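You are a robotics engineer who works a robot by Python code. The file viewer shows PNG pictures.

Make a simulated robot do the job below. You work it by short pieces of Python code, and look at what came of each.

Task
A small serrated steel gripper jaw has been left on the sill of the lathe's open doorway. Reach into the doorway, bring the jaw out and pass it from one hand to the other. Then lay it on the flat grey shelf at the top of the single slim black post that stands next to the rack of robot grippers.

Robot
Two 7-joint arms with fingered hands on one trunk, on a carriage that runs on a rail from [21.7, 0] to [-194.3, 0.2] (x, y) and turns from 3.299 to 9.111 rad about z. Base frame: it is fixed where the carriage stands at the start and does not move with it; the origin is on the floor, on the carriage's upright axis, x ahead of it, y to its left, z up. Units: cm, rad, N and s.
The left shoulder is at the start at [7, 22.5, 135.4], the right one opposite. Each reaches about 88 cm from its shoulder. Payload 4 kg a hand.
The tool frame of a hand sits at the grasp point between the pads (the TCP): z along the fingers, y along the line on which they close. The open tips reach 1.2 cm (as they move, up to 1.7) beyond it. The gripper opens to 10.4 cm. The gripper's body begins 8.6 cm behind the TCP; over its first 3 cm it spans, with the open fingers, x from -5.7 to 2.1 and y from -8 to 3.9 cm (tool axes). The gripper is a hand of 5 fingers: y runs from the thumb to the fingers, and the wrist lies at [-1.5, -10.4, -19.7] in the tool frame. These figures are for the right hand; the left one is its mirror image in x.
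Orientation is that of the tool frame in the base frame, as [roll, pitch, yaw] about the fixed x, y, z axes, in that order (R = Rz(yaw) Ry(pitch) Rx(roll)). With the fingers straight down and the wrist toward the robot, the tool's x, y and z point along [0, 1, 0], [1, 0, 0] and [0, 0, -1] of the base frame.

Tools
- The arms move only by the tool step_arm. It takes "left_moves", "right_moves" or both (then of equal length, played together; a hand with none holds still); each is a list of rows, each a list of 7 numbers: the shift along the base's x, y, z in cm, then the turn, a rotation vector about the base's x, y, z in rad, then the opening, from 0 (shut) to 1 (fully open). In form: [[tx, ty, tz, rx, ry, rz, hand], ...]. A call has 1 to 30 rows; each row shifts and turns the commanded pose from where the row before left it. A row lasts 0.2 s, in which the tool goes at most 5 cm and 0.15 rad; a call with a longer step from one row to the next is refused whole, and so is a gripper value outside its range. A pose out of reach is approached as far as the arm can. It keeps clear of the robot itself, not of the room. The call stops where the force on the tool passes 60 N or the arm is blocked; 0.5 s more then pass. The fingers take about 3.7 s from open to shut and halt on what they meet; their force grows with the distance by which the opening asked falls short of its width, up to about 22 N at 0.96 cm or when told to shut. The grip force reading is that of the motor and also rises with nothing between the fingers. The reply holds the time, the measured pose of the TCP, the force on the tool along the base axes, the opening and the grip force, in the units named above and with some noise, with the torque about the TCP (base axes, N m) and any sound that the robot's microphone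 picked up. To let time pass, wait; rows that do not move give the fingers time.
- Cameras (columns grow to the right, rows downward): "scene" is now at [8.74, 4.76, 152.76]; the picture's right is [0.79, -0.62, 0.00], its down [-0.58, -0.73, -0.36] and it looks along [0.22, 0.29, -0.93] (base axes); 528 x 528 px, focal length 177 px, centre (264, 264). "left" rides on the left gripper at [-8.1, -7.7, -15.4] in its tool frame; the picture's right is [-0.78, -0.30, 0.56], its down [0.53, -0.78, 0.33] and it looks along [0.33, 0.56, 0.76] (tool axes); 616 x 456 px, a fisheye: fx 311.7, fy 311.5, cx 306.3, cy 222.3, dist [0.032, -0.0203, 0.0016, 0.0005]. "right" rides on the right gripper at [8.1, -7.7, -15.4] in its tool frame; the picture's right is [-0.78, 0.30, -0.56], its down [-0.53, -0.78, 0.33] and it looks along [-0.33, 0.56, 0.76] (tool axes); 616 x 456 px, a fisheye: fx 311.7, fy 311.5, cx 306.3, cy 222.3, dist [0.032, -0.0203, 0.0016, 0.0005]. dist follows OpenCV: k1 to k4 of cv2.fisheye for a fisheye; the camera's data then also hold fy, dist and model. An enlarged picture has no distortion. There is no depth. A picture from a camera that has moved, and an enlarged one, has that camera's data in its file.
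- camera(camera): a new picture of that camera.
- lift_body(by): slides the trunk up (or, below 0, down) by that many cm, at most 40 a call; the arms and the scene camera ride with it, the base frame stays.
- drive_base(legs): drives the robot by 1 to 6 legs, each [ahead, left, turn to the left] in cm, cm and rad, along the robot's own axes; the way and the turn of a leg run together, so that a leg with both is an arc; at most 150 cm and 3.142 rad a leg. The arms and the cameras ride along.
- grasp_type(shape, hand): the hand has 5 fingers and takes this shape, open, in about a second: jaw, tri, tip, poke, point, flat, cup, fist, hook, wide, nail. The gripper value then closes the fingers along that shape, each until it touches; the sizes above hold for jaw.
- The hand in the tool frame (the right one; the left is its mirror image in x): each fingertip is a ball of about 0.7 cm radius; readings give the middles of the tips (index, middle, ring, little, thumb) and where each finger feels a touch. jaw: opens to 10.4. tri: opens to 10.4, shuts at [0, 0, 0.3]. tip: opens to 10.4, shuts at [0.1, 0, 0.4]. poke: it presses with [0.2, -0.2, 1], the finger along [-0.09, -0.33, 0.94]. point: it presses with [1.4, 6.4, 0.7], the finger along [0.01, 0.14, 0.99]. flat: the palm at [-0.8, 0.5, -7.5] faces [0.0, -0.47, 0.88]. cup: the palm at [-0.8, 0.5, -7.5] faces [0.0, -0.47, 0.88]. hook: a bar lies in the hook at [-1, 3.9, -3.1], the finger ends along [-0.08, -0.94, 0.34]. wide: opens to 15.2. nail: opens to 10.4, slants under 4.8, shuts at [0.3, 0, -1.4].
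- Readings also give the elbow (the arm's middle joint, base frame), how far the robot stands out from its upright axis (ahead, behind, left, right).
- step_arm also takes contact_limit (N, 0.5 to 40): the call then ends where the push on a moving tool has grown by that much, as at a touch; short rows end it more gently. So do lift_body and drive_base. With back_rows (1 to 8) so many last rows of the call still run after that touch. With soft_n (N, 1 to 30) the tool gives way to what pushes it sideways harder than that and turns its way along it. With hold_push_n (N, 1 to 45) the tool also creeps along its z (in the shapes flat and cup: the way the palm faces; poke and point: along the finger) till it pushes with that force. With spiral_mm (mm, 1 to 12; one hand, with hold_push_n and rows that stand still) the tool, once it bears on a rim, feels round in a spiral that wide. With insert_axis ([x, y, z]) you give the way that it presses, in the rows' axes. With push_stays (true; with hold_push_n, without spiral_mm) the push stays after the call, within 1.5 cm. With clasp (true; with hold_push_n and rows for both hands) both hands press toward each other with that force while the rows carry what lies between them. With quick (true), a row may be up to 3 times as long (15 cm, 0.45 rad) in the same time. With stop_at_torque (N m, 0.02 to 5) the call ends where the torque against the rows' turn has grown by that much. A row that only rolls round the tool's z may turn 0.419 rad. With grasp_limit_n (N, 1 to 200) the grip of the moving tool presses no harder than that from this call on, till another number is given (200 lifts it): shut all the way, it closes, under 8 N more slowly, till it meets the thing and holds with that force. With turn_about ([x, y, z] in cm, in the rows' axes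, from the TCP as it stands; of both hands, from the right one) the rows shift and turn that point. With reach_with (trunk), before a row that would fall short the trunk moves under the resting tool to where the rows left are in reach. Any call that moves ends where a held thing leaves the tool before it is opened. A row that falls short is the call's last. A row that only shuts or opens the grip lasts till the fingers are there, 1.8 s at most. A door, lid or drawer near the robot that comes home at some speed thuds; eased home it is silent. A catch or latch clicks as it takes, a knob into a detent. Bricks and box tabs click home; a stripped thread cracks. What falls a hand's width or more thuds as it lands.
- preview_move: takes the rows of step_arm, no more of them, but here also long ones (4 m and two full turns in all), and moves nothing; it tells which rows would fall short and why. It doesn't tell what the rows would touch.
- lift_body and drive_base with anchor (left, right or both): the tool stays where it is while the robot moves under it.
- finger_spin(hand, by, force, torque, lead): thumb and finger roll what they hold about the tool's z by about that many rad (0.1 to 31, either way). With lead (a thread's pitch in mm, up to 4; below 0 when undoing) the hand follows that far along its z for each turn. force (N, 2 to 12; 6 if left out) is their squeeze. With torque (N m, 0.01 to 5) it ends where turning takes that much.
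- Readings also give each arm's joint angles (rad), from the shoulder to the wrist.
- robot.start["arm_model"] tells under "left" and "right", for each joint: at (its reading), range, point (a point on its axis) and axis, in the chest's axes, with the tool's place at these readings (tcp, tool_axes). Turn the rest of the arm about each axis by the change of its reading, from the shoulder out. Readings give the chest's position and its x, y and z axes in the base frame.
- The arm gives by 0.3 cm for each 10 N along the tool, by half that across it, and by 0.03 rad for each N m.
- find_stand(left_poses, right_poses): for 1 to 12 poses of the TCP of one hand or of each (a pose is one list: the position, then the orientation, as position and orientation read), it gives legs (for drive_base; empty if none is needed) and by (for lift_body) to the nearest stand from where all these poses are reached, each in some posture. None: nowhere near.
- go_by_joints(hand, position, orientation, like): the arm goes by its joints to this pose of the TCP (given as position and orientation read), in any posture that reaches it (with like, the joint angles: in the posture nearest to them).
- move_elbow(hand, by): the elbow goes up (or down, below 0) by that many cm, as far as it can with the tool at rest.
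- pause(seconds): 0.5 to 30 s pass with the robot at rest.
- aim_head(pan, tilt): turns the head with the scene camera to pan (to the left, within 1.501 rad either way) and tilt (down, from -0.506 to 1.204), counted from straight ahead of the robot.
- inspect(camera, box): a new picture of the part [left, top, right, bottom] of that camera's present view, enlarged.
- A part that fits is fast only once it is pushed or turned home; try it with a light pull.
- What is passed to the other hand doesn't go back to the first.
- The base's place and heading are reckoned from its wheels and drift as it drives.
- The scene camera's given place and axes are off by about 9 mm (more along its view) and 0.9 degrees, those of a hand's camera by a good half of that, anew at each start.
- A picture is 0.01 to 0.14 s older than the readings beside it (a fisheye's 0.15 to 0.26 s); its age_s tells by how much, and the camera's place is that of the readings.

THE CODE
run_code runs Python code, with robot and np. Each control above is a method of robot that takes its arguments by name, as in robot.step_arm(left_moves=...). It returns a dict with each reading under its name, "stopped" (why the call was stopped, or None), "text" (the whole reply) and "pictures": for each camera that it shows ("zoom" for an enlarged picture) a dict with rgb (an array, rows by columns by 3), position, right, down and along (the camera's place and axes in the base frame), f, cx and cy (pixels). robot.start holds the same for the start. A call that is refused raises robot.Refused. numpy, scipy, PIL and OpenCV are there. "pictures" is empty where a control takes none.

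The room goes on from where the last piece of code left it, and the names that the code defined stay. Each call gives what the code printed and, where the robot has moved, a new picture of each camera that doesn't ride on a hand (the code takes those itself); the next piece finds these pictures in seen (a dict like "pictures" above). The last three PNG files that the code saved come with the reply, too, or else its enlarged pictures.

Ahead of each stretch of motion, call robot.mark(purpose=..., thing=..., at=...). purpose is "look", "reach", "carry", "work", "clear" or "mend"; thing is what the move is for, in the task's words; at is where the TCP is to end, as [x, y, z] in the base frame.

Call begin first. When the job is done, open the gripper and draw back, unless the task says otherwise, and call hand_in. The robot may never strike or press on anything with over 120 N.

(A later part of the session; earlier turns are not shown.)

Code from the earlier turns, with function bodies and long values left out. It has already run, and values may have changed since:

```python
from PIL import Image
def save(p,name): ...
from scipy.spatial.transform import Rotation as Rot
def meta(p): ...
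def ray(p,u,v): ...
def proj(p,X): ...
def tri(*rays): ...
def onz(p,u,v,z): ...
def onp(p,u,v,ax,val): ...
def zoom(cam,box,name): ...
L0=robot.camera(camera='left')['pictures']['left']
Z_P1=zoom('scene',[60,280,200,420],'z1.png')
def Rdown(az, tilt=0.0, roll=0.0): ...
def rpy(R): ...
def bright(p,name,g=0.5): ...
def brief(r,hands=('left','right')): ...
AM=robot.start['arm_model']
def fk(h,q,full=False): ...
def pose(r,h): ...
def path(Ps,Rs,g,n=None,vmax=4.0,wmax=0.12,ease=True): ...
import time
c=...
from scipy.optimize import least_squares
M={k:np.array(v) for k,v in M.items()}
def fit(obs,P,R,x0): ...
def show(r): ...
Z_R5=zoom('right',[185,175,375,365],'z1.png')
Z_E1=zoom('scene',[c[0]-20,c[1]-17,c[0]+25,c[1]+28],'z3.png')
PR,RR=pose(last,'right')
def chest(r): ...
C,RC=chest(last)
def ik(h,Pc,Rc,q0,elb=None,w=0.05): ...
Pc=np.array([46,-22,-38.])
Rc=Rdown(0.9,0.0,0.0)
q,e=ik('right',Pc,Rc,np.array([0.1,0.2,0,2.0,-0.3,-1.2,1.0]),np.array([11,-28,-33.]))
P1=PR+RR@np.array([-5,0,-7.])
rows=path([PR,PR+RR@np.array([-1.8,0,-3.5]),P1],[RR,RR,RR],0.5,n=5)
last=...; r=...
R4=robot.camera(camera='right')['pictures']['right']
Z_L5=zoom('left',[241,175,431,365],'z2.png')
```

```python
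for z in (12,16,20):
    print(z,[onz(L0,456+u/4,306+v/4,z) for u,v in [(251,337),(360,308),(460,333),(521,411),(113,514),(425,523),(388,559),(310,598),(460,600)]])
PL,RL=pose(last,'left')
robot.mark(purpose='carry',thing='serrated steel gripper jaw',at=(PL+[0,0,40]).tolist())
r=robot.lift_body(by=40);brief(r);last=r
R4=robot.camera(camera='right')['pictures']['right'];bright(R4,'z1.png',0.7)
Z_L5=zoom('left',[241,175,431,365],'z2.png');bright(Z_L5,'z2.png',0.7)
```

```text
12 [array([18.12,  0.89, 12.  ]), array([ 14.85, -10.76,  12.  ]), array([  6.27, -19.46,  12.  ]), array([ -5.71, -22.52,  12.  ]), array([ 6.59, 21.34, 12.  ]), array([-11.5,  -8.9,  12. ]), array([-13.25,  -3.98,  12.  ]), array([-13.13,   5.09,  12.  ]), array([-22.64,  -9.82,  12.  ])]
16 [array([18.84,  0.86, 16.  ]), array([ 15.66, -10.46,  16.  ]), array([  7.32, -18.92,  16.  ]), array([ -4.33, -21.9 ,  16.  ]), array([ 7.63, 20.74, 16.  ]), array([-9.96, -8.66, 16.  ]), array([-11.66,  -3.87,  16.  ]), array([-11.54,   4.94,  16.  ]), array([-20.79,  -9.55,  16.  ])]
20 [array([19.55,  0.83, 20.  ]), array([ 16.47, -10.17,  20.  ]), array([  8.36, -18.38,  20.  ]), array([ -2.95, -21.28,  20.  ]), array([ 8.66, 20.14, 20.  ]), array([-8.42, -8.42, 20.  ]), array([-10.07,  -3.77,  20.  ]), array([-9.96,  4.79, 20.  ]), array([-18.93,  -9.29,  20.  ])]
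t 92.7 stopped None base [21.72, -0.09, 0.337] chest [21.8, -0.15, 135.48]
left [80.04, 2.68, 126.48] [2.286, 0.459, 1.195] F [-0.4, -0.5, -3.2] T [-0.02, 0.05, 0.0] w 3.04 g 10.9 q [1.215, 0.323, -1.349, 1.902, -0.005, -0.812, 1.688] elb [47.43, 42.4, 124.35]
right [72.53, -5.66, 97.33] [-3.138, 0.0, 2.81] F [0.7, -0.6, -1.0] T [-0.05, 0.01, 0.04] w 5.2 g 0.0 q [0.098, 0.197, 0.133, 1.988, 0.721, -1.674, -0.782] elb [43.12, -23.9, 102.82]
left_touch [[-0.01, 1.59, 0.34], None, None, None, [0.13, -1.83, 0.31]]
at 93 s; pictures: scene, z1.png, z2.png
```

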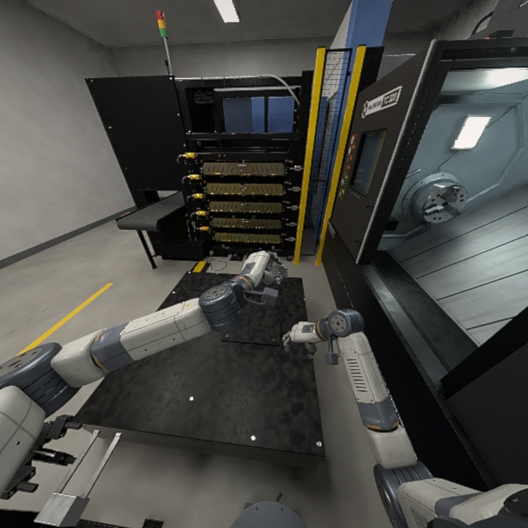

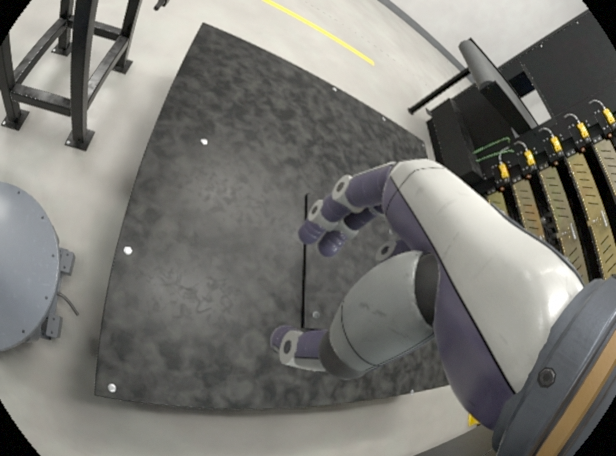

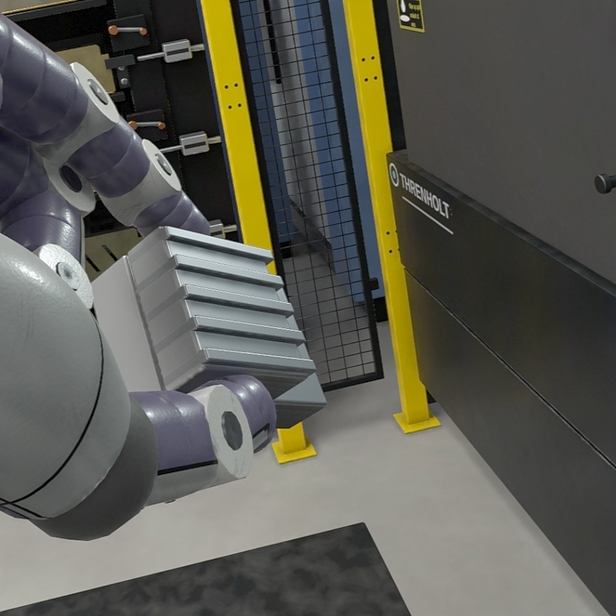

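```python
robot.mark(purpose='look',thing='flat grey shelf on the slim black post',at=last['left_position'])
r=robot.aim_head(pan=0.8,tilt=0.6);last=r
S7=robot.camera(camera='scene')['pictures']['scene']
print(proj(S7,[12,59,110]),proj(S7,[-26,44,121]))
Z_F1=zoom('scene',[0,200,280,480],'z1.png')
```

```text
[147.51 323.67] [-180.26  445.86]
at 94 s; pictures: scene, z1.png
```

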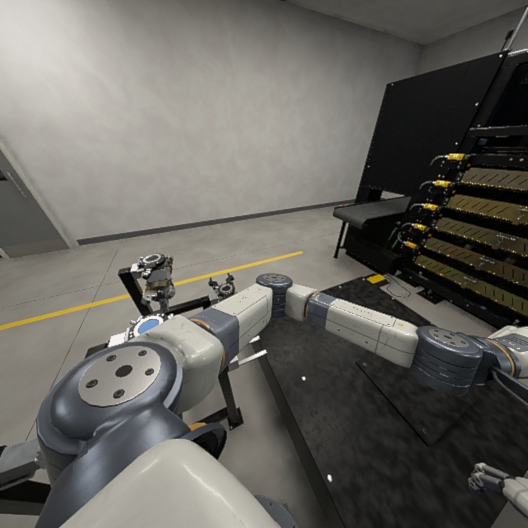

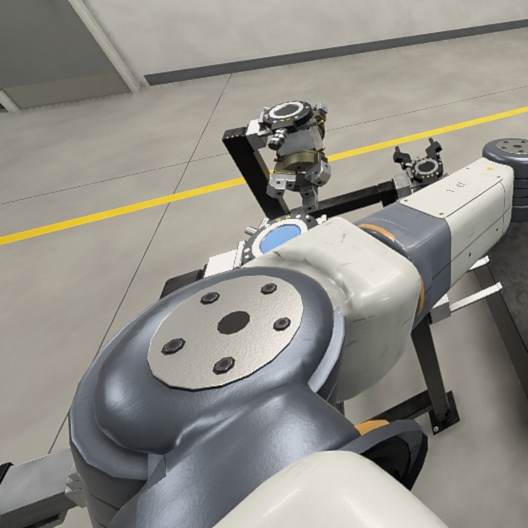

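```python
C,RC=chest(last)
q0=np.array(last['left_joint angles'])
Pc=np.array([52,0,-4.5]);Rc=Rdown(np.radians(62),0,-np.radians(72));print(Rc)
q,e=ik('left',Pc,Rc,q0,np.array([25,24,-29.]))
print(q,e)
for u in np.linspace(0,1,5):
    P,R,pt=fk('left',q0+(q-q0)*u,True);print(P,pt[3],R[2])
if e<0.3:
    robot.mark(purpose='carry',thing='serrated steel gripper jaw',at=(C+RC@Pc).tolist())
    r=robot.go_by_joints(hand='left',position=(C+RC@Pc).tolist(),orientation=rpy(RC@Rc),like=q.tolist());brief(r);last=r;print(r['left_fingertips'])
    time.sleep(0.3)
    Z_L5=zoom('left',[241,175,431,365],'z2.png');bright(Z_L5,'z2.png',0.7)
    S8=robot.camera(camera='scene')['pictures']['scene'];c=proj(S8,last['left_position'])
    Z_E1=zoom('scene',[c[0]-45,c[1]-45,min(528,c[0]+45),c[1]+45],'z3.png');bright(Z_E1,'z3.png',0.7)
```

```text
[[-0.27  0.47  0.84]
 [ 0.15  0.88 -0.45]
 [-0.95  0.   -0.31]]
[ 0.66 -0.08 -0.86  2.24 -0.7  -1.88  1.98] 0.03201702073328685
[ 55.89 -16.73  -9.07] [ 37.95  31.44 -11.03] [-0.44  0.68 -0.59]
[ 54.56 -16.44  -6.14] [ 36.86  28.19 -15.36] [-0.58  0.66 -0.49]
[ 53.92 -13.23  -3.43] [ 34.88  24.91 -19.41] [-0.75  0.55 -0.38]
[53.43 -7.38 -2.53] [ 32.1   21.65 -23.  ] [-0.9   0.32 -0.3 ]
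[52.    0.01 -4.52] [ 28.67  18.41 -25.95] [-0.95  0.   -0.31]
Traceback (most recent call last):
  File "code37", line 11, in <module>
    r=robot.go_by_joints(hand='left',position=(C+RC@Pc).tolist(),orientation=rpy(RC@Rc),like=q.tolist());brief(r);last=r;print(r['left_fingertips'])
Refused: it found no way there; nothing moved
at 94 s; pictures: scene
```

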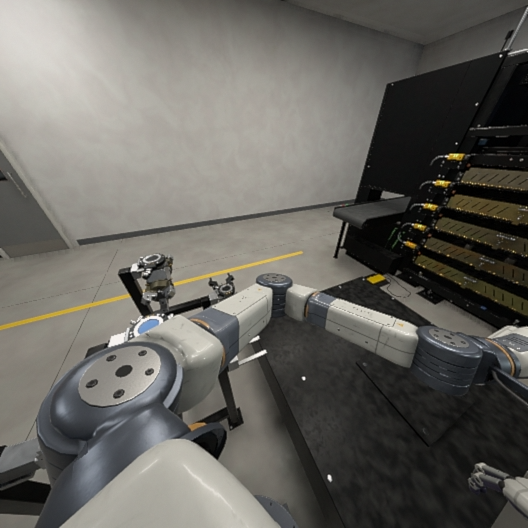

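```python
Pc=np.array([61,6,-4.5]);Rc=Rdown(np.radians(68),0,-np.radians(72))
q,e=ik('left',Pc,Rc,q0,np.array([30,28,-25.]))
print(q,e,fk('left',q,True)[2])
PL,RL=pose(last,'left')
print(robot.preview_move(left_moves=path([PL,C+RC@Pc],[RL,RC@Rc],0))['text'])
if e<0.3 and np.linalg.norm(fk('left',q,True)[2][3][:2])<43:
    robot.mark(purpose='carry',thing='serrated steel gripper jaw',at=(C+RC@Pc).tolist())
    r=robot.go_by_joints(hand='left',position=(C+RC@Pc).tolist(),orientation=rpy(RC@Rc),like=q.tolist());brief(r);last=r;print(r['left_fingertips'])
    time.sleep(0.3)
    Z_L5=zoom('left',[241,175,431,365],'z2.png');bright(Z_L5,'z2.png',0.7)
    S8=robot.camera(camera='scene')['pictures']['scene'];c=proj(S8,last['left_position'])
    Z_E1=zoom('scene',[c[0]-45,c[1]-45,min(528,c[0]+45),c[1]+45],'z3.png');bright(Z_E1,'z3.png',0.7)
```

```text
[ 0.8   0.11 -0.76  2.06 -0.48 -1.78  2.14] 0.01799197251399244 [[  7.    15.5    0.  ]
 [  7.    22.5    0.  ]
 [ 14.24  23.64  -7.09]
 [ 32.28  24.92 -22.69]
 [ 35.73  17.78 -15.92]
 [ 39.26   3.54   0.16]
 [ 44.38   5.04  -1.2 ]]
every row is in reach
left fingertips at the last pose, as now bent (base frame): [[77.7, 27.6, 130.9], [71.5, 25.6, 132.0], [70.4, 25.5, 130.7], [69.5, 25.4, 129.7], [77.5, 23.2, 130.9]]
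t 96.5 stopped None base [21.71, -0.09, 0.337] chest [21.75, 0.01, 135.45]
left [77.49, 25.61, 130.91] [-3.14, 1.256, 3.1] F [-0.7, -0.6, -2.2] T [-0.01, 0.04, -0.01] w 2.92 g 11.1 q [1.492, 0.445, -1.484, 2.056, 0.199, -1.906, 2.951] elb [46.6, 46.02, 133.09]
right [72.58, -5.66, 97.49] [-3.138, 0.002, 2.81] F [0.1, -0.1, 0.1] T [0.02, -0.02, 0.0] w 5.2 g 0.0 q [0.101, 0.197, 0.133, 1.99, 0.723, -1.679, -0.778] elb [43.17, -23.91, 102.56]
left_touch [[-0.04, 1.55, 0.4], None, None, None, [0.09, -1.78, 0.3]]
[[0.05, 2.1, 0.41], [1.03, -0.32, -5.81], [2.48, -0.35, -6.5], [3.7, -0.61, -6.93], [0.11, -2.26, 0.35]]
at 96 s; pictures: scene, z2.png, z3.png
```

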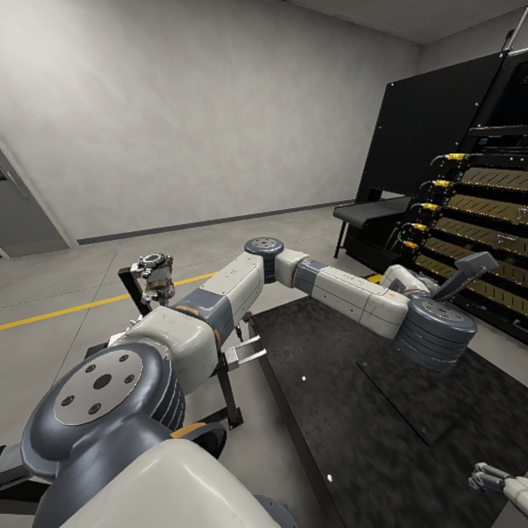

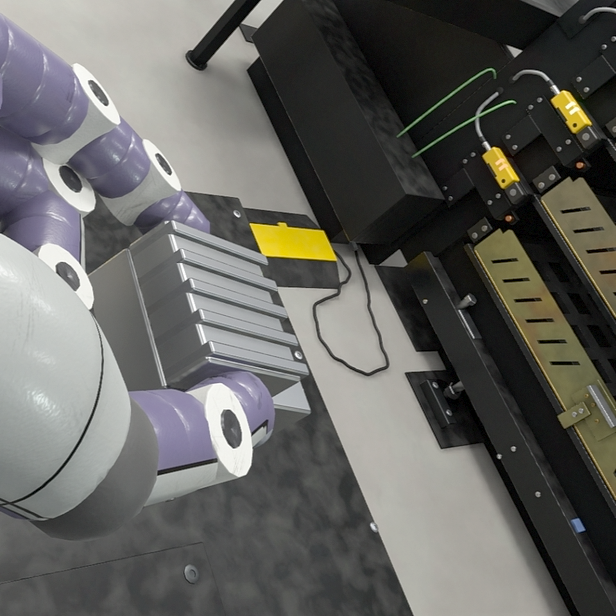

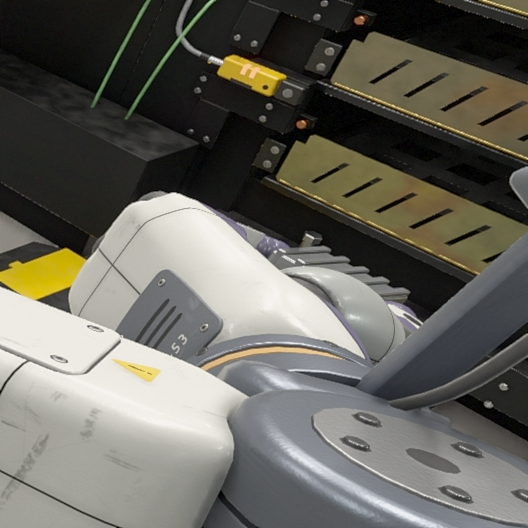

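```python
PL,RL=pose(last,'left')
M.update(tn=np.array((0,-1.65,-2.72)),sf=np.array((-3.5,1.65,-2.72)),sn=np.array((-3.5,-1.65,-2.72)))
x0=np.r_[1.3,0,-1.6,0,np.radians(74),0]
xo,f=fit([(Z_L5,np.array([-8,-3]),dict(c3=(166,388),c4=(128,244),t=(168,220),c1=(311,411),sf=(264,256),sn=(308,368),tn=(208,353)))],PL,RL,x0)
print(xo,np.degrees(xo[4]),f)
robot.mark(purpose='carry',thing='serrated steel gripper jaw',at=[6.7,59.4,139])
r=robot.lift_body(by=8);brief(r);last=r
if r['stopped'] is None:
    r=robot.drive_base(legs=[[0,0,1.37]]);brief(r);last=r;print(r['stands out'])
Z_L5=zoom('left',[241,175,431,365],'z1.png');bright(Z_L5,'z1.png',0.7)
L5=robot.camera(camera='left')['pictures']['left'];save(L5,'z2.png')
S8=robot.camera(camera='scene')['pictures']['scene'];c=proj(S8,[-27,47,121]);print(c)
Z_G1=zoom('scene',[max(0,c[0]-50),c[1]-50,max(0,c[0]-50)+100,c[1]+50],'z3.png')
```

```text
[2.87 0.92 0.47 0.01 1.47 0.03] 84.22689910353112 [-2.37 -3.19 -0.59  4.08  1.92 -0.94  2.62 -1.35 -2.05 -3.58 -2.05  5.24
  2.45 -0.3 ]
t 98.0 stopped None base [21.71, -0.09, 0.337] chest [21.82, -0.07, 143.45]
left [77.45, 25.76, 138.91] [3.138, 1.254, 3.095] F [0.7, 0.1, -2.6] T [0.05, 0.03, -0.03] w 2.92 g 10.7 q [1.494, 0.445, -1.487, 2.056, 0.201, -1.904, 2.953] elb [46.45, 45.95, 141.23]
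right [72.53, -5.58, 105.33] [-3.138, 0.0, 2.81] F [-0.5, 0.1, 0.7] T [0.01, 0.03, -0.02] w 5.2 g 0.0 q [0.099, 0.197, 0.131, 1.988, 0.721, -1.676, -0.78] elb [43.23, -23.92, 110.7]
left_touch [[-0.03, 1.61, 0.39], None, None, None, [0.01, -1.79, 0.28]]
t 101.7 stopped None base [21.76, -0.09, 1.696] chest [21.69, 0.05, 143.45]
left [8.18, 59.78, 138.84] [3.136, 1.256, -1.833] F [-0.9, 0.0, -2.7] T [-0.01, 0.01, 0.01] w 2.92 g 10.8 q [1.494, 0.445, -1.485, 2.058, 0.201, -1.906, 2.951] elb [-18.08, 33.32, 141.24]
right [37.74, 48.51, 105.45] [-3.137, 0.002, -2.114] F [-1.0, 0.4, 0.3] T [0.04, 0.0, -0.01] w 5.2 g 0.0 q [0.101, 0.199, 0.131, 1.988, 0.723, -1.677, -0.778] elb [49.43, 15.92, 110.54]
left_touch [[-0.09, 1.58, 0.4], None, None, None, [-0.01, -1.79, 0.36]]
[63.3, 22.8, 237.7, 36.1]
[275.68 280.48]
at 102 s; pictures: scene, z1.png, z2.png, z3.png
```

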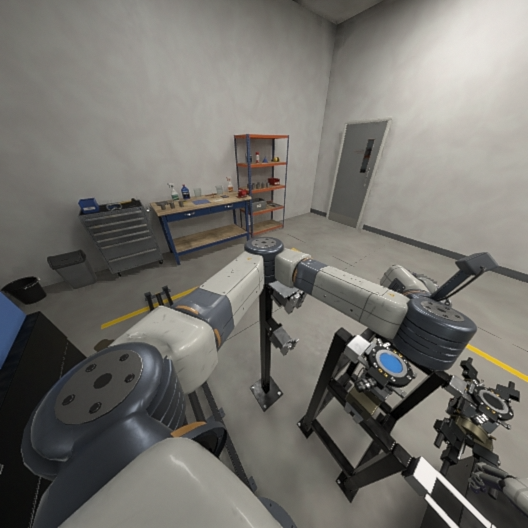

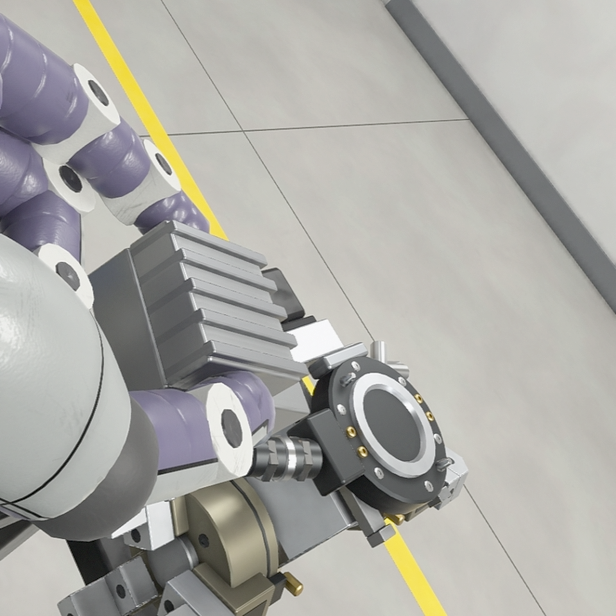

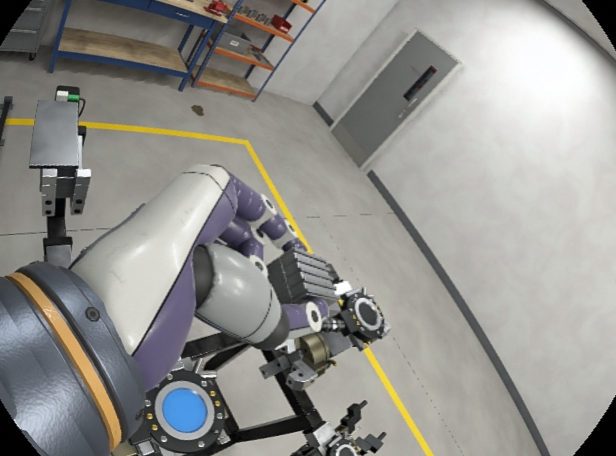

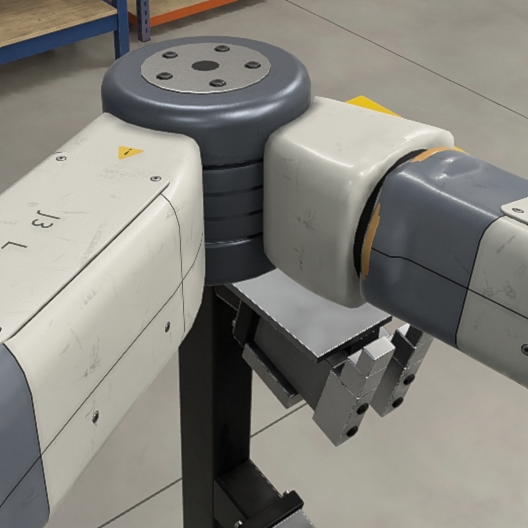

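```python
Z_L6=zoom('left',[5,80,135,210],'z1.png');bright(Z_L6,'z1.png',0.8)
print(tri(ray(L5,28,166),ray(Z_G1,319-17,356-11)),tri(ray(L5,80,166),ray(Z_G1,391-17,315-11)),Z_G1['f'])
```

```text
(array([-19.86,  43.99, 120.65]), [0.26, 0.26]) (array([-20.22,  51.33, 120.22]), [0.33, 0.33]) 934.2
at 102 s; pictures: z1.png
```

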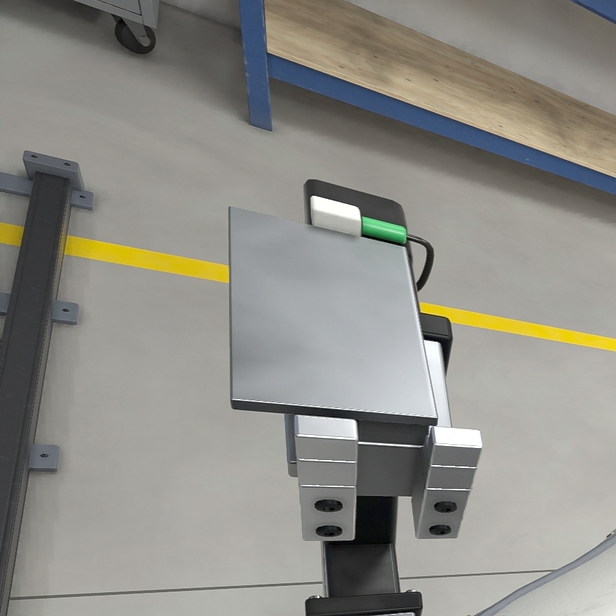

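```python
off=np.array([-4,-2]);offP=np.array([13,6])
cs=[]
for a,b in [((231,399),(333,187)),((437,419),(374,111)),((409,246),(158,127)),((229,206),(82,209))]:
    X,e=tri(ray(Z_L6,*(np.array(a)-off)),ray(Z_P1,*(np.array(b)-offP)));Y=onz(Z_L6,*(np.array(a)-off),120.5);cs.append(Y);print(X,e,Y)
print('jaw tip',tri(ray(Z_L6,326+4,427+2),ray(Z_G1,378-17,347-11)))
ctr=np.mean(cs,0);print(ctr)
PL,RL=pose(last,'left');C,RC=chest(last)
for azd in (170,180):
  Rp=Rdown(np.radians(azd),0,-np.radians(78))
  Pp=ctr+np.array([0,0,2.0])-1.7*np.r_[Rp[:2,2],0]
  rows=path([PL,[-12,51,136],Pp+[0,0,7]],[RL,Rdown(np.radians((165+azd)/2),0,-np.radians(74)),Rp],0)
  print(azd,Pp,len(rows),robot.preview_move(left_moves=rows+[[0,0,-3.5,0,0,0,0]]*2)['text'])
  q,e=ik('left',RC.T@(Pp-C),RC.T@Rp,np.array(last['left_joint angles']));print(q,e,fk('left',q,True)[2]@RC.T+C)
```

```text
[-21.03  44.25 119.85] [0.07, 0.07] [-20.44  44.3  120.5 ]
[-21.01  51.48 119.78] [0.01, 0.01] [-20.23  51.35 120.5 ]
[-36.85  51.81 119.78] [0.07, 0.07] [-35.85  51.71 120.5 ]
[-36.88  44.39 119.77] [0.02, 0.02] [-35.72  44.42 120.5 ]
jaw tip (array([-17.45,  47.06, 121.64]), [0.32, 0.32])
[-28.06  47.95 120.5 ]
170 [-28.35  46.31 122.5 ] 13 every row is in reach
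left fingertips at the last pose, as now bent (base frame): [[-30.3, 47.0, 122.5], [-29.0, 40.4, 122.9], [-29.1, 39.4, 121.5], [-29.0, 38.7, 120.5], [-26.0, 46.2, 122.6]]
[-0.45  0.9   0.19  2.17 -0.34 -0.75  2.71] 0.002887246393317172 [[  5.44   5.06 143.45]
 [ -1.51   4.19 143.45]
 [ -9.09   0.48 137.73]
 [-27.27  -6.31 123.8 ]
 [-26.43   4.08 123.38]
 [-21.47  25.19 125.14]
 [-23.98  30.   124.22]]
180 [-28.06  46.28 122.5 ] 13 every row is in reach
left fingertips at the last pose, as now bent (base frame): [[-30.1, 46.6, 122.5], [-27.7, 40.4, 122.9], [-27.6, 39.4, 121.5], [-27.4, 38.6, 120.4], [-25.7, 46.5, 122.5]]
[-0.31  1.06 -0.08  2.21 -0.46 -1.12  2.95] 0.0037012025266798506 [[  5.44   5.06 143.45]
 [ -1.51   4.19 143.45]
 [-10.15   1.58 138.7 ]
 [-30.45  -2.64 126.86]
 [-27.34   7.22 125.5 ]
 [-17.61  26.68 125.14]
 [-20.93  30.98 124.22]]
at 102 s; pictures: scene
```

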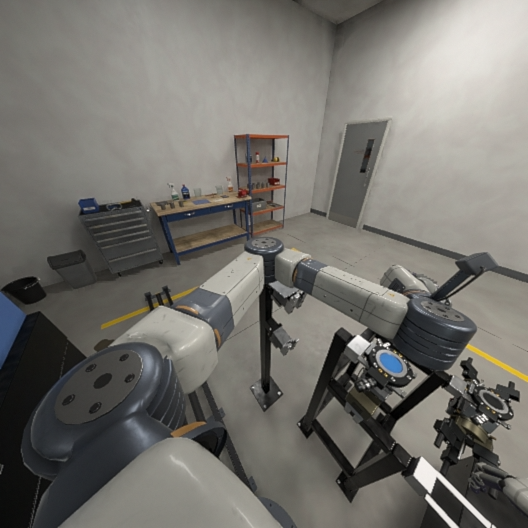

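```python
Rp=Rdown(np.radians(174),0,-np.radians(82))
Pp=np.array([-28.4,47.95,122.2])-1.6*np.r_[Rp[:2,2],0]
rows=path([PL,[-14,50,135],Pp+[0,0,4.5]],[RL,Rdown(np.radians(169),0,-np.radians(75)),Rp],0,n=18)
pv=robot.preview_move(left_moves=rows+[[0,0,-2.5,0,0,0,0]]*2)['text'];print(pv)
if pv.startswith('every row is in reach'):
    robot.mark(purpose='carry',thing='serrated steel gripper jaw',at=Pp.tolist())
    r=robot.step_arm(left_moves=rows);brief(r);last=r;print(r['left_fingertips'])
    time.sleep(0.3)
    L6=robot.camera(camera='left')['pictures']['left'];save(L6,'z1.png')
    Z_L5=zoom('left',[201,155,501,455],'z2.png');bright(Z_L5,'z2.png',0.8)
    S9=robot.camera(camera='scene')['pictures']['scene'];c=proj(S9,[-28,47,123])
    Z_G2=zoom('scene',[c[0]-27,c[1]-27,c[0]+33,c[1]+33],'z3.png')
```

```text
every row is in reach
left fingertips at the last pose, as now bent (base frame): [[-30.5, 46.9, 121.7], [-28.8, 40.5, 121.7], [-28.8, 39.5, 120.2], [-28.7, 38.9, 119.1], [-26.2, 46.4, 121.8]]
t 106.0 stopped None base [21.77, -0.09, 1.696] chest [21.73, 0.06, 143.41]
left [-28.66, 46.34, 126.92] [-3.127, 1.432, -1.659] F [-0.1, -0.5, -2.5] T [0.0, 0.0, 0.01] w 2.97 g 11.3 q [-0.443, 1.052, 0.168, 2.241, -0.382, -0.93, 2.911] elb [-30.39, -4.72, 127.59]
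right [37.79, 48.5, 105.44] [-3.139, 0.002, -2.114] F [-1.1, 0.0, -0.3] T [0.01, -0.01, 0.02] w 5.2 g 0.0 q [0.101, 0.199, 0.133, 1.99, 0.724, -1.679, -0.778] elb [49.2, 16.01, 110.19]
left_touch [[-0.03, 1.58, 0.45], None, None, None, [0.01, -1.84, 0.38]]
left joints allow a turn about the tool's z of [0.698, -1.92]
[[-0.11, 2.13, 0.42], [1.03, -0.32, -5.81], [2.48, -0.35, -6.5], [3.7, -0.61, -6.93], [0.03, -2.24, 0.29]]
at 106 s; pictures: scene, z1.png, z2.png, z3.png
```

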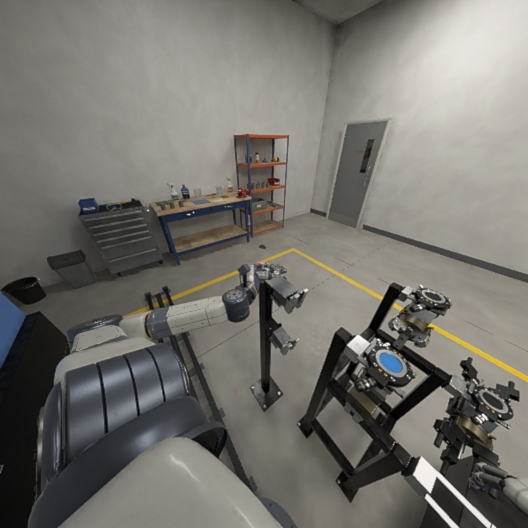

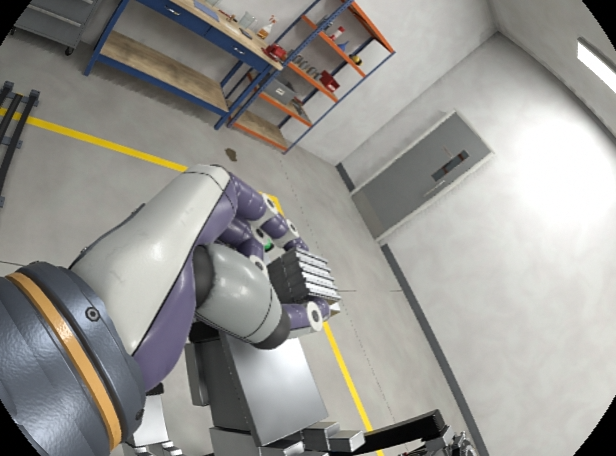

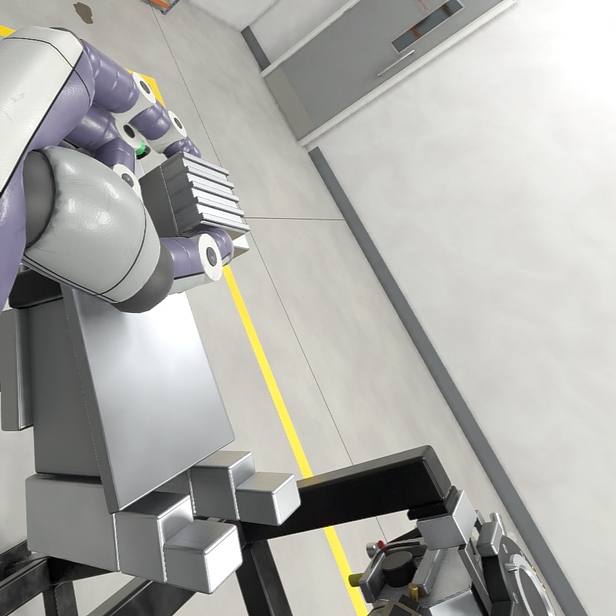

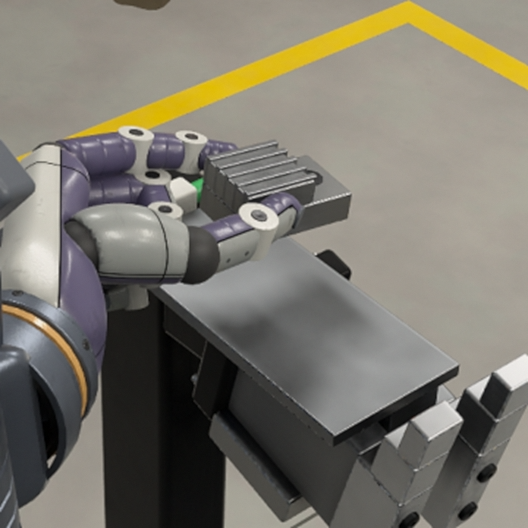

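```python
PL,RL=pose(last,'left')
oL=np.array([-4,-1.5]);oS=np.array([27,18])
print('thumb',proj(Z_G2,PL+RL@np.array(last['left_fingertips'][4]))+oS,proj(Z_G2,PL+RL@np.array(last['left_fingertips'][0]))+oS)
for a,b,d in [((119,510),(334,435),(231,399)),((234,438),(459,366),(437,419))]:
    print(tri(ray(Z_L5,*(a-oL)),ray(Z_G2,*(b-oS))),tri(ray(Z_L5,*(a-oL)),ray(Z_L6,*(d-off))))
dL=dict(t=(184,151),c3=(179,234),c4=(160,165),c1=(250,246),sn=(250,228),sf=(228,170),tn=(203,218))
dS=dict(c1=(351,194),b1=(348,217),c2=(307,156),t=(206,158),tn=(250,196),sf=(276,141),sn=(319,177))
xo,f=fit([(Z_L5,oL,dL),(Z_G2,oS,dS)],PL,RL,np.r_[1.5,0,-1.3,0,1.47,0])
print(xo,np.degrees(xo[4]),f)
Ro=RL@Rot.from_rotvec(xo[3:]).as_matrix();Po=PL+RL@xo[:3]
for k in ['b1','b2','b3','b4']: print(k,Po+Ro@M[k])
```

```text
thumb [281.06 208.43] [227.93 155.27]
(array([-19.99,  44.34, 120.18]), [0.25, 0.25]) (array([-20.1 ,  44.27, 120.76]), [0.06, 0.06])
(array([-19.87,  51.4 , 120.27]), [0.25, 0.25]) (array([-19.97,  51.3 , 120.71]), [0.03, 0.03])
[ 2.05  0.25 -0.8  -0.02  1.56  0.  ] 89.48236683435462 [-4.23 -2.57 -2.38  4.66 -5.19 -1.29 -2.84  6.   -1.73  4.84 -4.78 -2.11
  1.15  3.48  2.76 -2.63  0.49 -0.24  2.03 -2.23  3.08 -6.16  1.33 -5.76
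 -1.37 -3.67 -0.98 -2.77]
b1 [-26.77  50.78 124.24]
b2 [-30.16  51.11 124.28]
b3 [-27.32  45.13 124.98]
b4 [-30.7   45.46 125.02]
at 106 s; pictures: none, as the robot has not moved
```

```python
robot.mark(purpose='carry',thing='serrated steel gripper jaw',at=[-28.3,46.0,122.4])
rows=[[0.15,-0.15,-1.2,0,0,0,0],[0.15,-0.15,-1.2,0,0,0,0],[0.05,-0.05,-0.9,0,0,0,0],[0,0,-0.4,0,0,0,0]]+[[0,0,-0.2,0,0,0,0]]*8
r=robot.step_arm(left_moves=rows,contact_limit=4);brief(r,['left']);last=r;print(r['left_fingertips'])
time.sleep(0.3)
Z_L5=zoom('left',[221,175,441,395],'z2.png');bright(Z_L5,'z2.png',0.8)
Z_G2=zoom('scene',[c[0]-22,c[1]-17,c[0]+28,c[1]+33],'z3.png');bright(Z_G2,'z3.png',0.8)
```

```text
t 108.7 stopped stopped in row 8 (left hand): the force on the tool changed by as much as was asked; the commanded pose now lies on the row's line, as far along as the tool got base [21.76, -0.09, 1.696] chest [21.74, 0.03, 143.43]
left [-28.11, 45.79, 122.99] [-3.127, 1.434, -1.658] F [-0.2, 1.5, -1.0] T [0.02, 0.01, -0.01] w 2.97 g 11.1 q [-0.403, 0.799, 0.161, 2.189, -0.464, -0.796, 2.745] elb [-24.86, -6.28, 120.84]
left_touch [[0.0, 1.67, 0.4], None, None, None, [-0.12, -1.86, 0.23]]
left joints allow a turn about the tool's z of [0.698, -2.094]
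stopped in row 8 (left hand) the force on the tool changed by as much as was asked; the commanded pose now lies on the row's line, as far along as the tool got
[[-0.11, 2.13, 0.42], [1.03, -0.32, -5.81], [2.48, -0.35, -6.5], [3.7, -0.61, -6.93], [-0.15, -2.28, 0.32]]
at 109 s; pictures: scene, z2.png, z3.png
```

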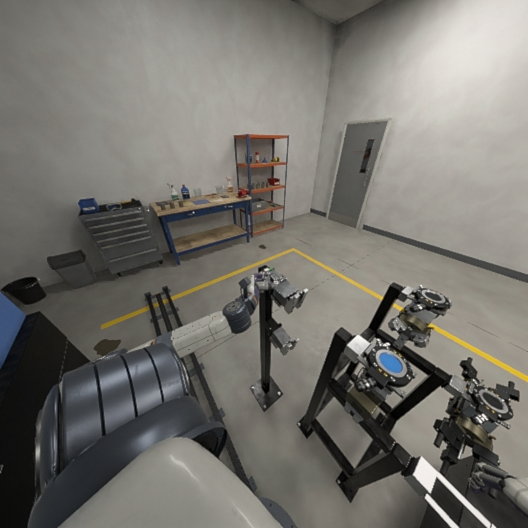

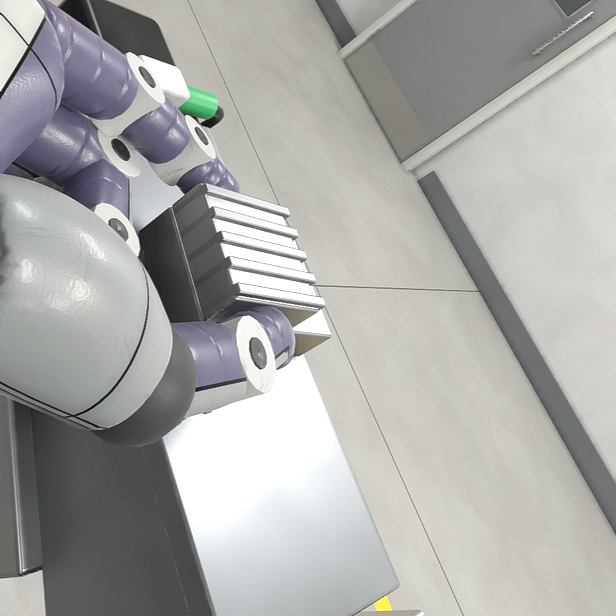

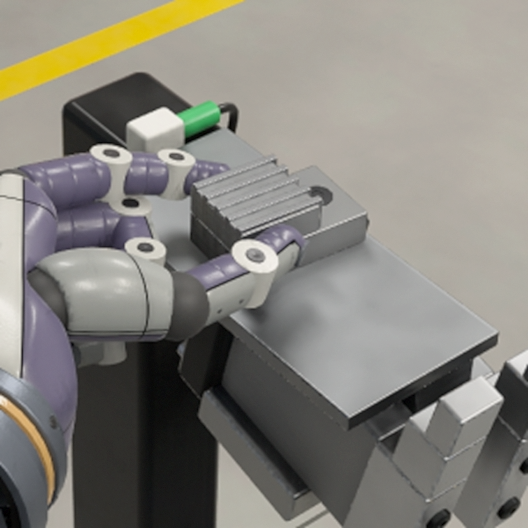

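```python
rows=[[0,-0.15,-0.12,0,0,0,0],[0,-0.15,-0.12,0,0,0,0],[0,-0.1,-0.12,0,0,0,0]]+[[0,0,-0.12,0,0,0,0]]*5
r=robot.step_arm(left_moves=rows,contact_limit=6);brief(r,['left']);last=r;print(r['left_fingertips'])
time.sleep(0.3)
Z_L5=zoom('left',[221,175,441,395],'z2.png');bright(Z_L5,'z2.png',0.8)
Z_G2=zoom('scene',[c[0]-22,c[1]-17,c[0]+28,c[1]+33],'z3.png');bright(Z_G2,'z3.png',0.8)
```

```text
t 110.4 stopped stopped in row 6 (left hand): the force on the tool changed by as much as was asked; the commanded pose now lies on the row's line, as far along as the tool got base [21.76, -0.09, 1.696] chest [21.77, -0.09, 143.38]
left [-28.07, 45.48, 122.84] [-3.127, 1.434, -1.658] F [-0.3, 0.8, 2.6] T [0.0, -0.02, -0.03] w 2.95 g 10.6 q [-0.393, 0.691, 0.215, 2.192, -0.414, -0.74, 2.602] elb [-22.39, -6.89, 118.69]
left_touch [[-0.04, 1.59, 0.45], None, None, None, [-0.14, -1.8, 0.25]]
left joints allow a turn about the tool's z of [0.524, -2.094]
stopped in row 6 (left hand) the force on the tool changed by as much as was asked; the commanded pose now lies on the row's line, as far along as the tool got
[[-0.08, 1.98, 0.35], [1.03, -0.32, -5.81], [2.48, -0.35, -6.5], [3.7, -0.61, -6.93], [-0.15, -2.42, 0.31]]
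at 110 s; pictures: scene, z2.png, z3.png
```

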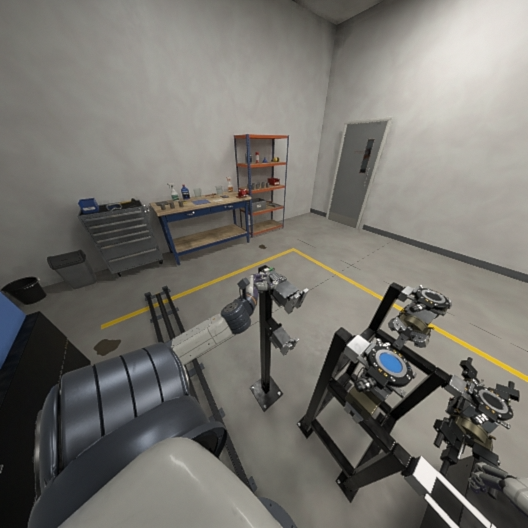

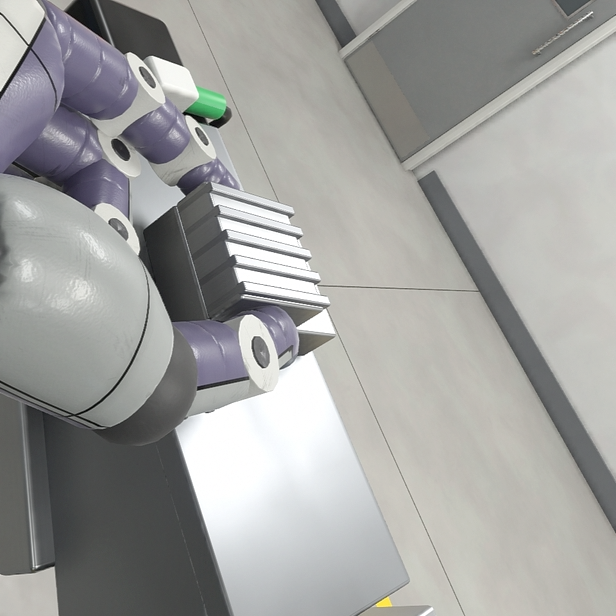

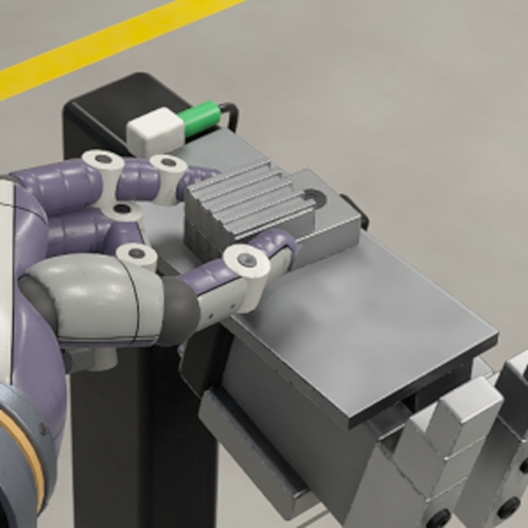

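```python
PL,RL=pose(last,'left')
Pe=PL+np.array([-4,-9,10.])
rows=path([PL,PL+np.array([-0.3,-2.5,2.5]),Pe],[RL,RL,RL],[0.6,0.65,0.9],n=9)
pv=robot.preview_move(left_moves=rows)['text'];print(pv)
robot.mark(purpose='clear',thing='serrated steel gripper jaw',at=Pe.tolist())
r=robot.step_arm(left_moves=[[0,0,0,0,0,0,0.6]]);brief(r,['left']);last=r
if pv.startswith('every row is in reach') and r['left_gripper_width']>5 and not r.get('left_touch'):
    r=robot.step_arm(left_moves=rows);brief(r);last=r
time.sleep(1.0)
L7=robot.camera(camera='left')['pictures']['left'];cc=proj(L7,[-28,48,121.5]);print(cc)
top=min(cc[1]-90,456-180)
Z_L5=zoom('left',[cc[0]-90,top,cc[0]+90,top+180],'z2.png');bright(Z_L5,'z2.png',0.8)
Z_G2=zoom('scene',[c[0]-22,c[1]-17,c[0]+28,c[1]+33],'z3.png');bright(Z_G2,'z3.png',0.8)
```

```text
every row is in reach
left fingertips at the last pose, as now bent (base frame): [[-34.1, 37.2, 132.8], [-32.5, 30.7, 132.7], [-32.4, 29.8, 131.2], [-32.3, 29.1, 130.1], [-29.7, 36.6, 133.0]]
t 112.3 stopped None base [21.77, -0.09, 1.696] chest [21.78, -0.08, 143.38]
left [-28.05, 45.49, 122.84] [-3.127, 1.434, -1.658] F [0.7, -0.6, 0.6] T [0.03, 0.01, 0.04] w 6.56 g 0.1 q [-0.391, 0.691, 0.213, 2.192, -0.415, -0.74, 2.602] elb [-22.26, -6.69, 118.61]
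left_mean force [-0.23, 0.2, 0.19]
right_mean force [-0.18, 0.02, -0.13]
left joints allow a turn about the tool's z of [0.524, -2.094]
t 114.6 stopped None base [21.77, -0.09, 1.696] chest [21.78, -0.1, 143.36]
left [-32.1, 36.54, 132.97] [-3.127, 1.432, -1.66] F [0.5, -0.3, -0.4] T [-0.02, 0.02, 0.04] w 9.54 g 0.0 q [-0.817, 0.756, 0.826, 2.426, 0.068, -0.709, 2.463] elb [-23.7, -14.99, 126.12]
right [37.86, 48.36, 105.5] [-3.139, 0.002, -2.114] F [-0.2, -0.4, 0.3] T [-0.02, 0.0, 0.01] w 5.2 g 0.1 q [0.101, 0.199, 0.133, 1.988, 0.724, -1.679, -0.778] elb [49.2, 16.01, 110.19]
left joints allow a turn about the tool's z of [6.283, -1.571]
[313.47 368.66]
at 115 s; pictures: scene, z2.png, z3.png
```

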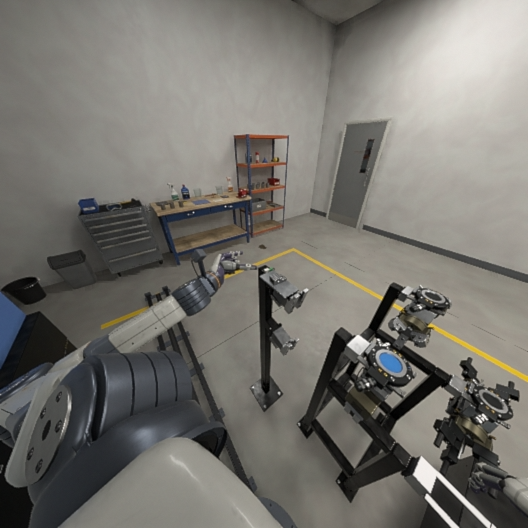

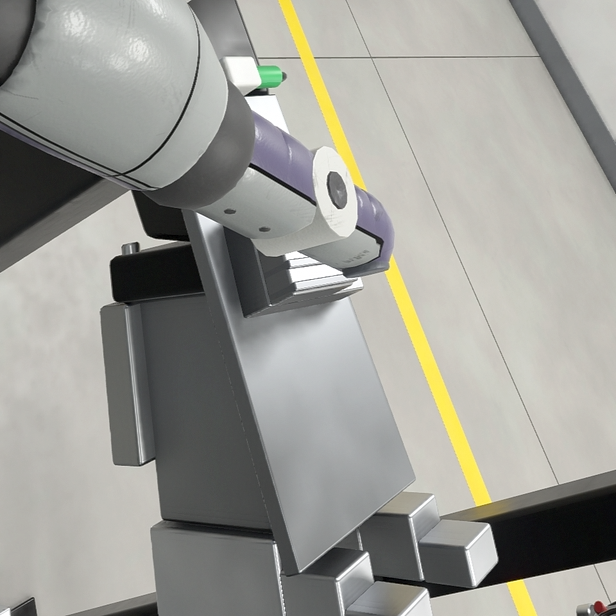

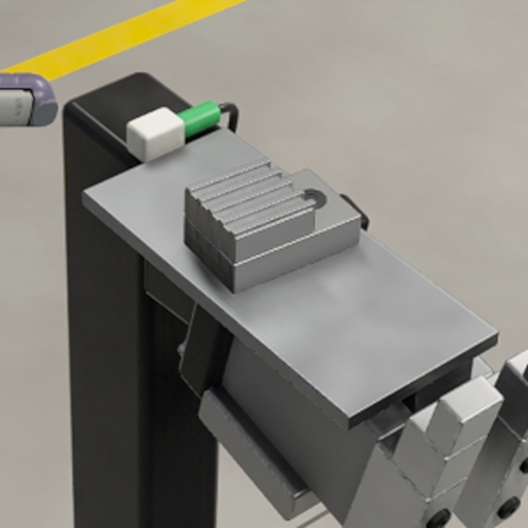

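Request:
hand_in()

```text
Handed in.
```

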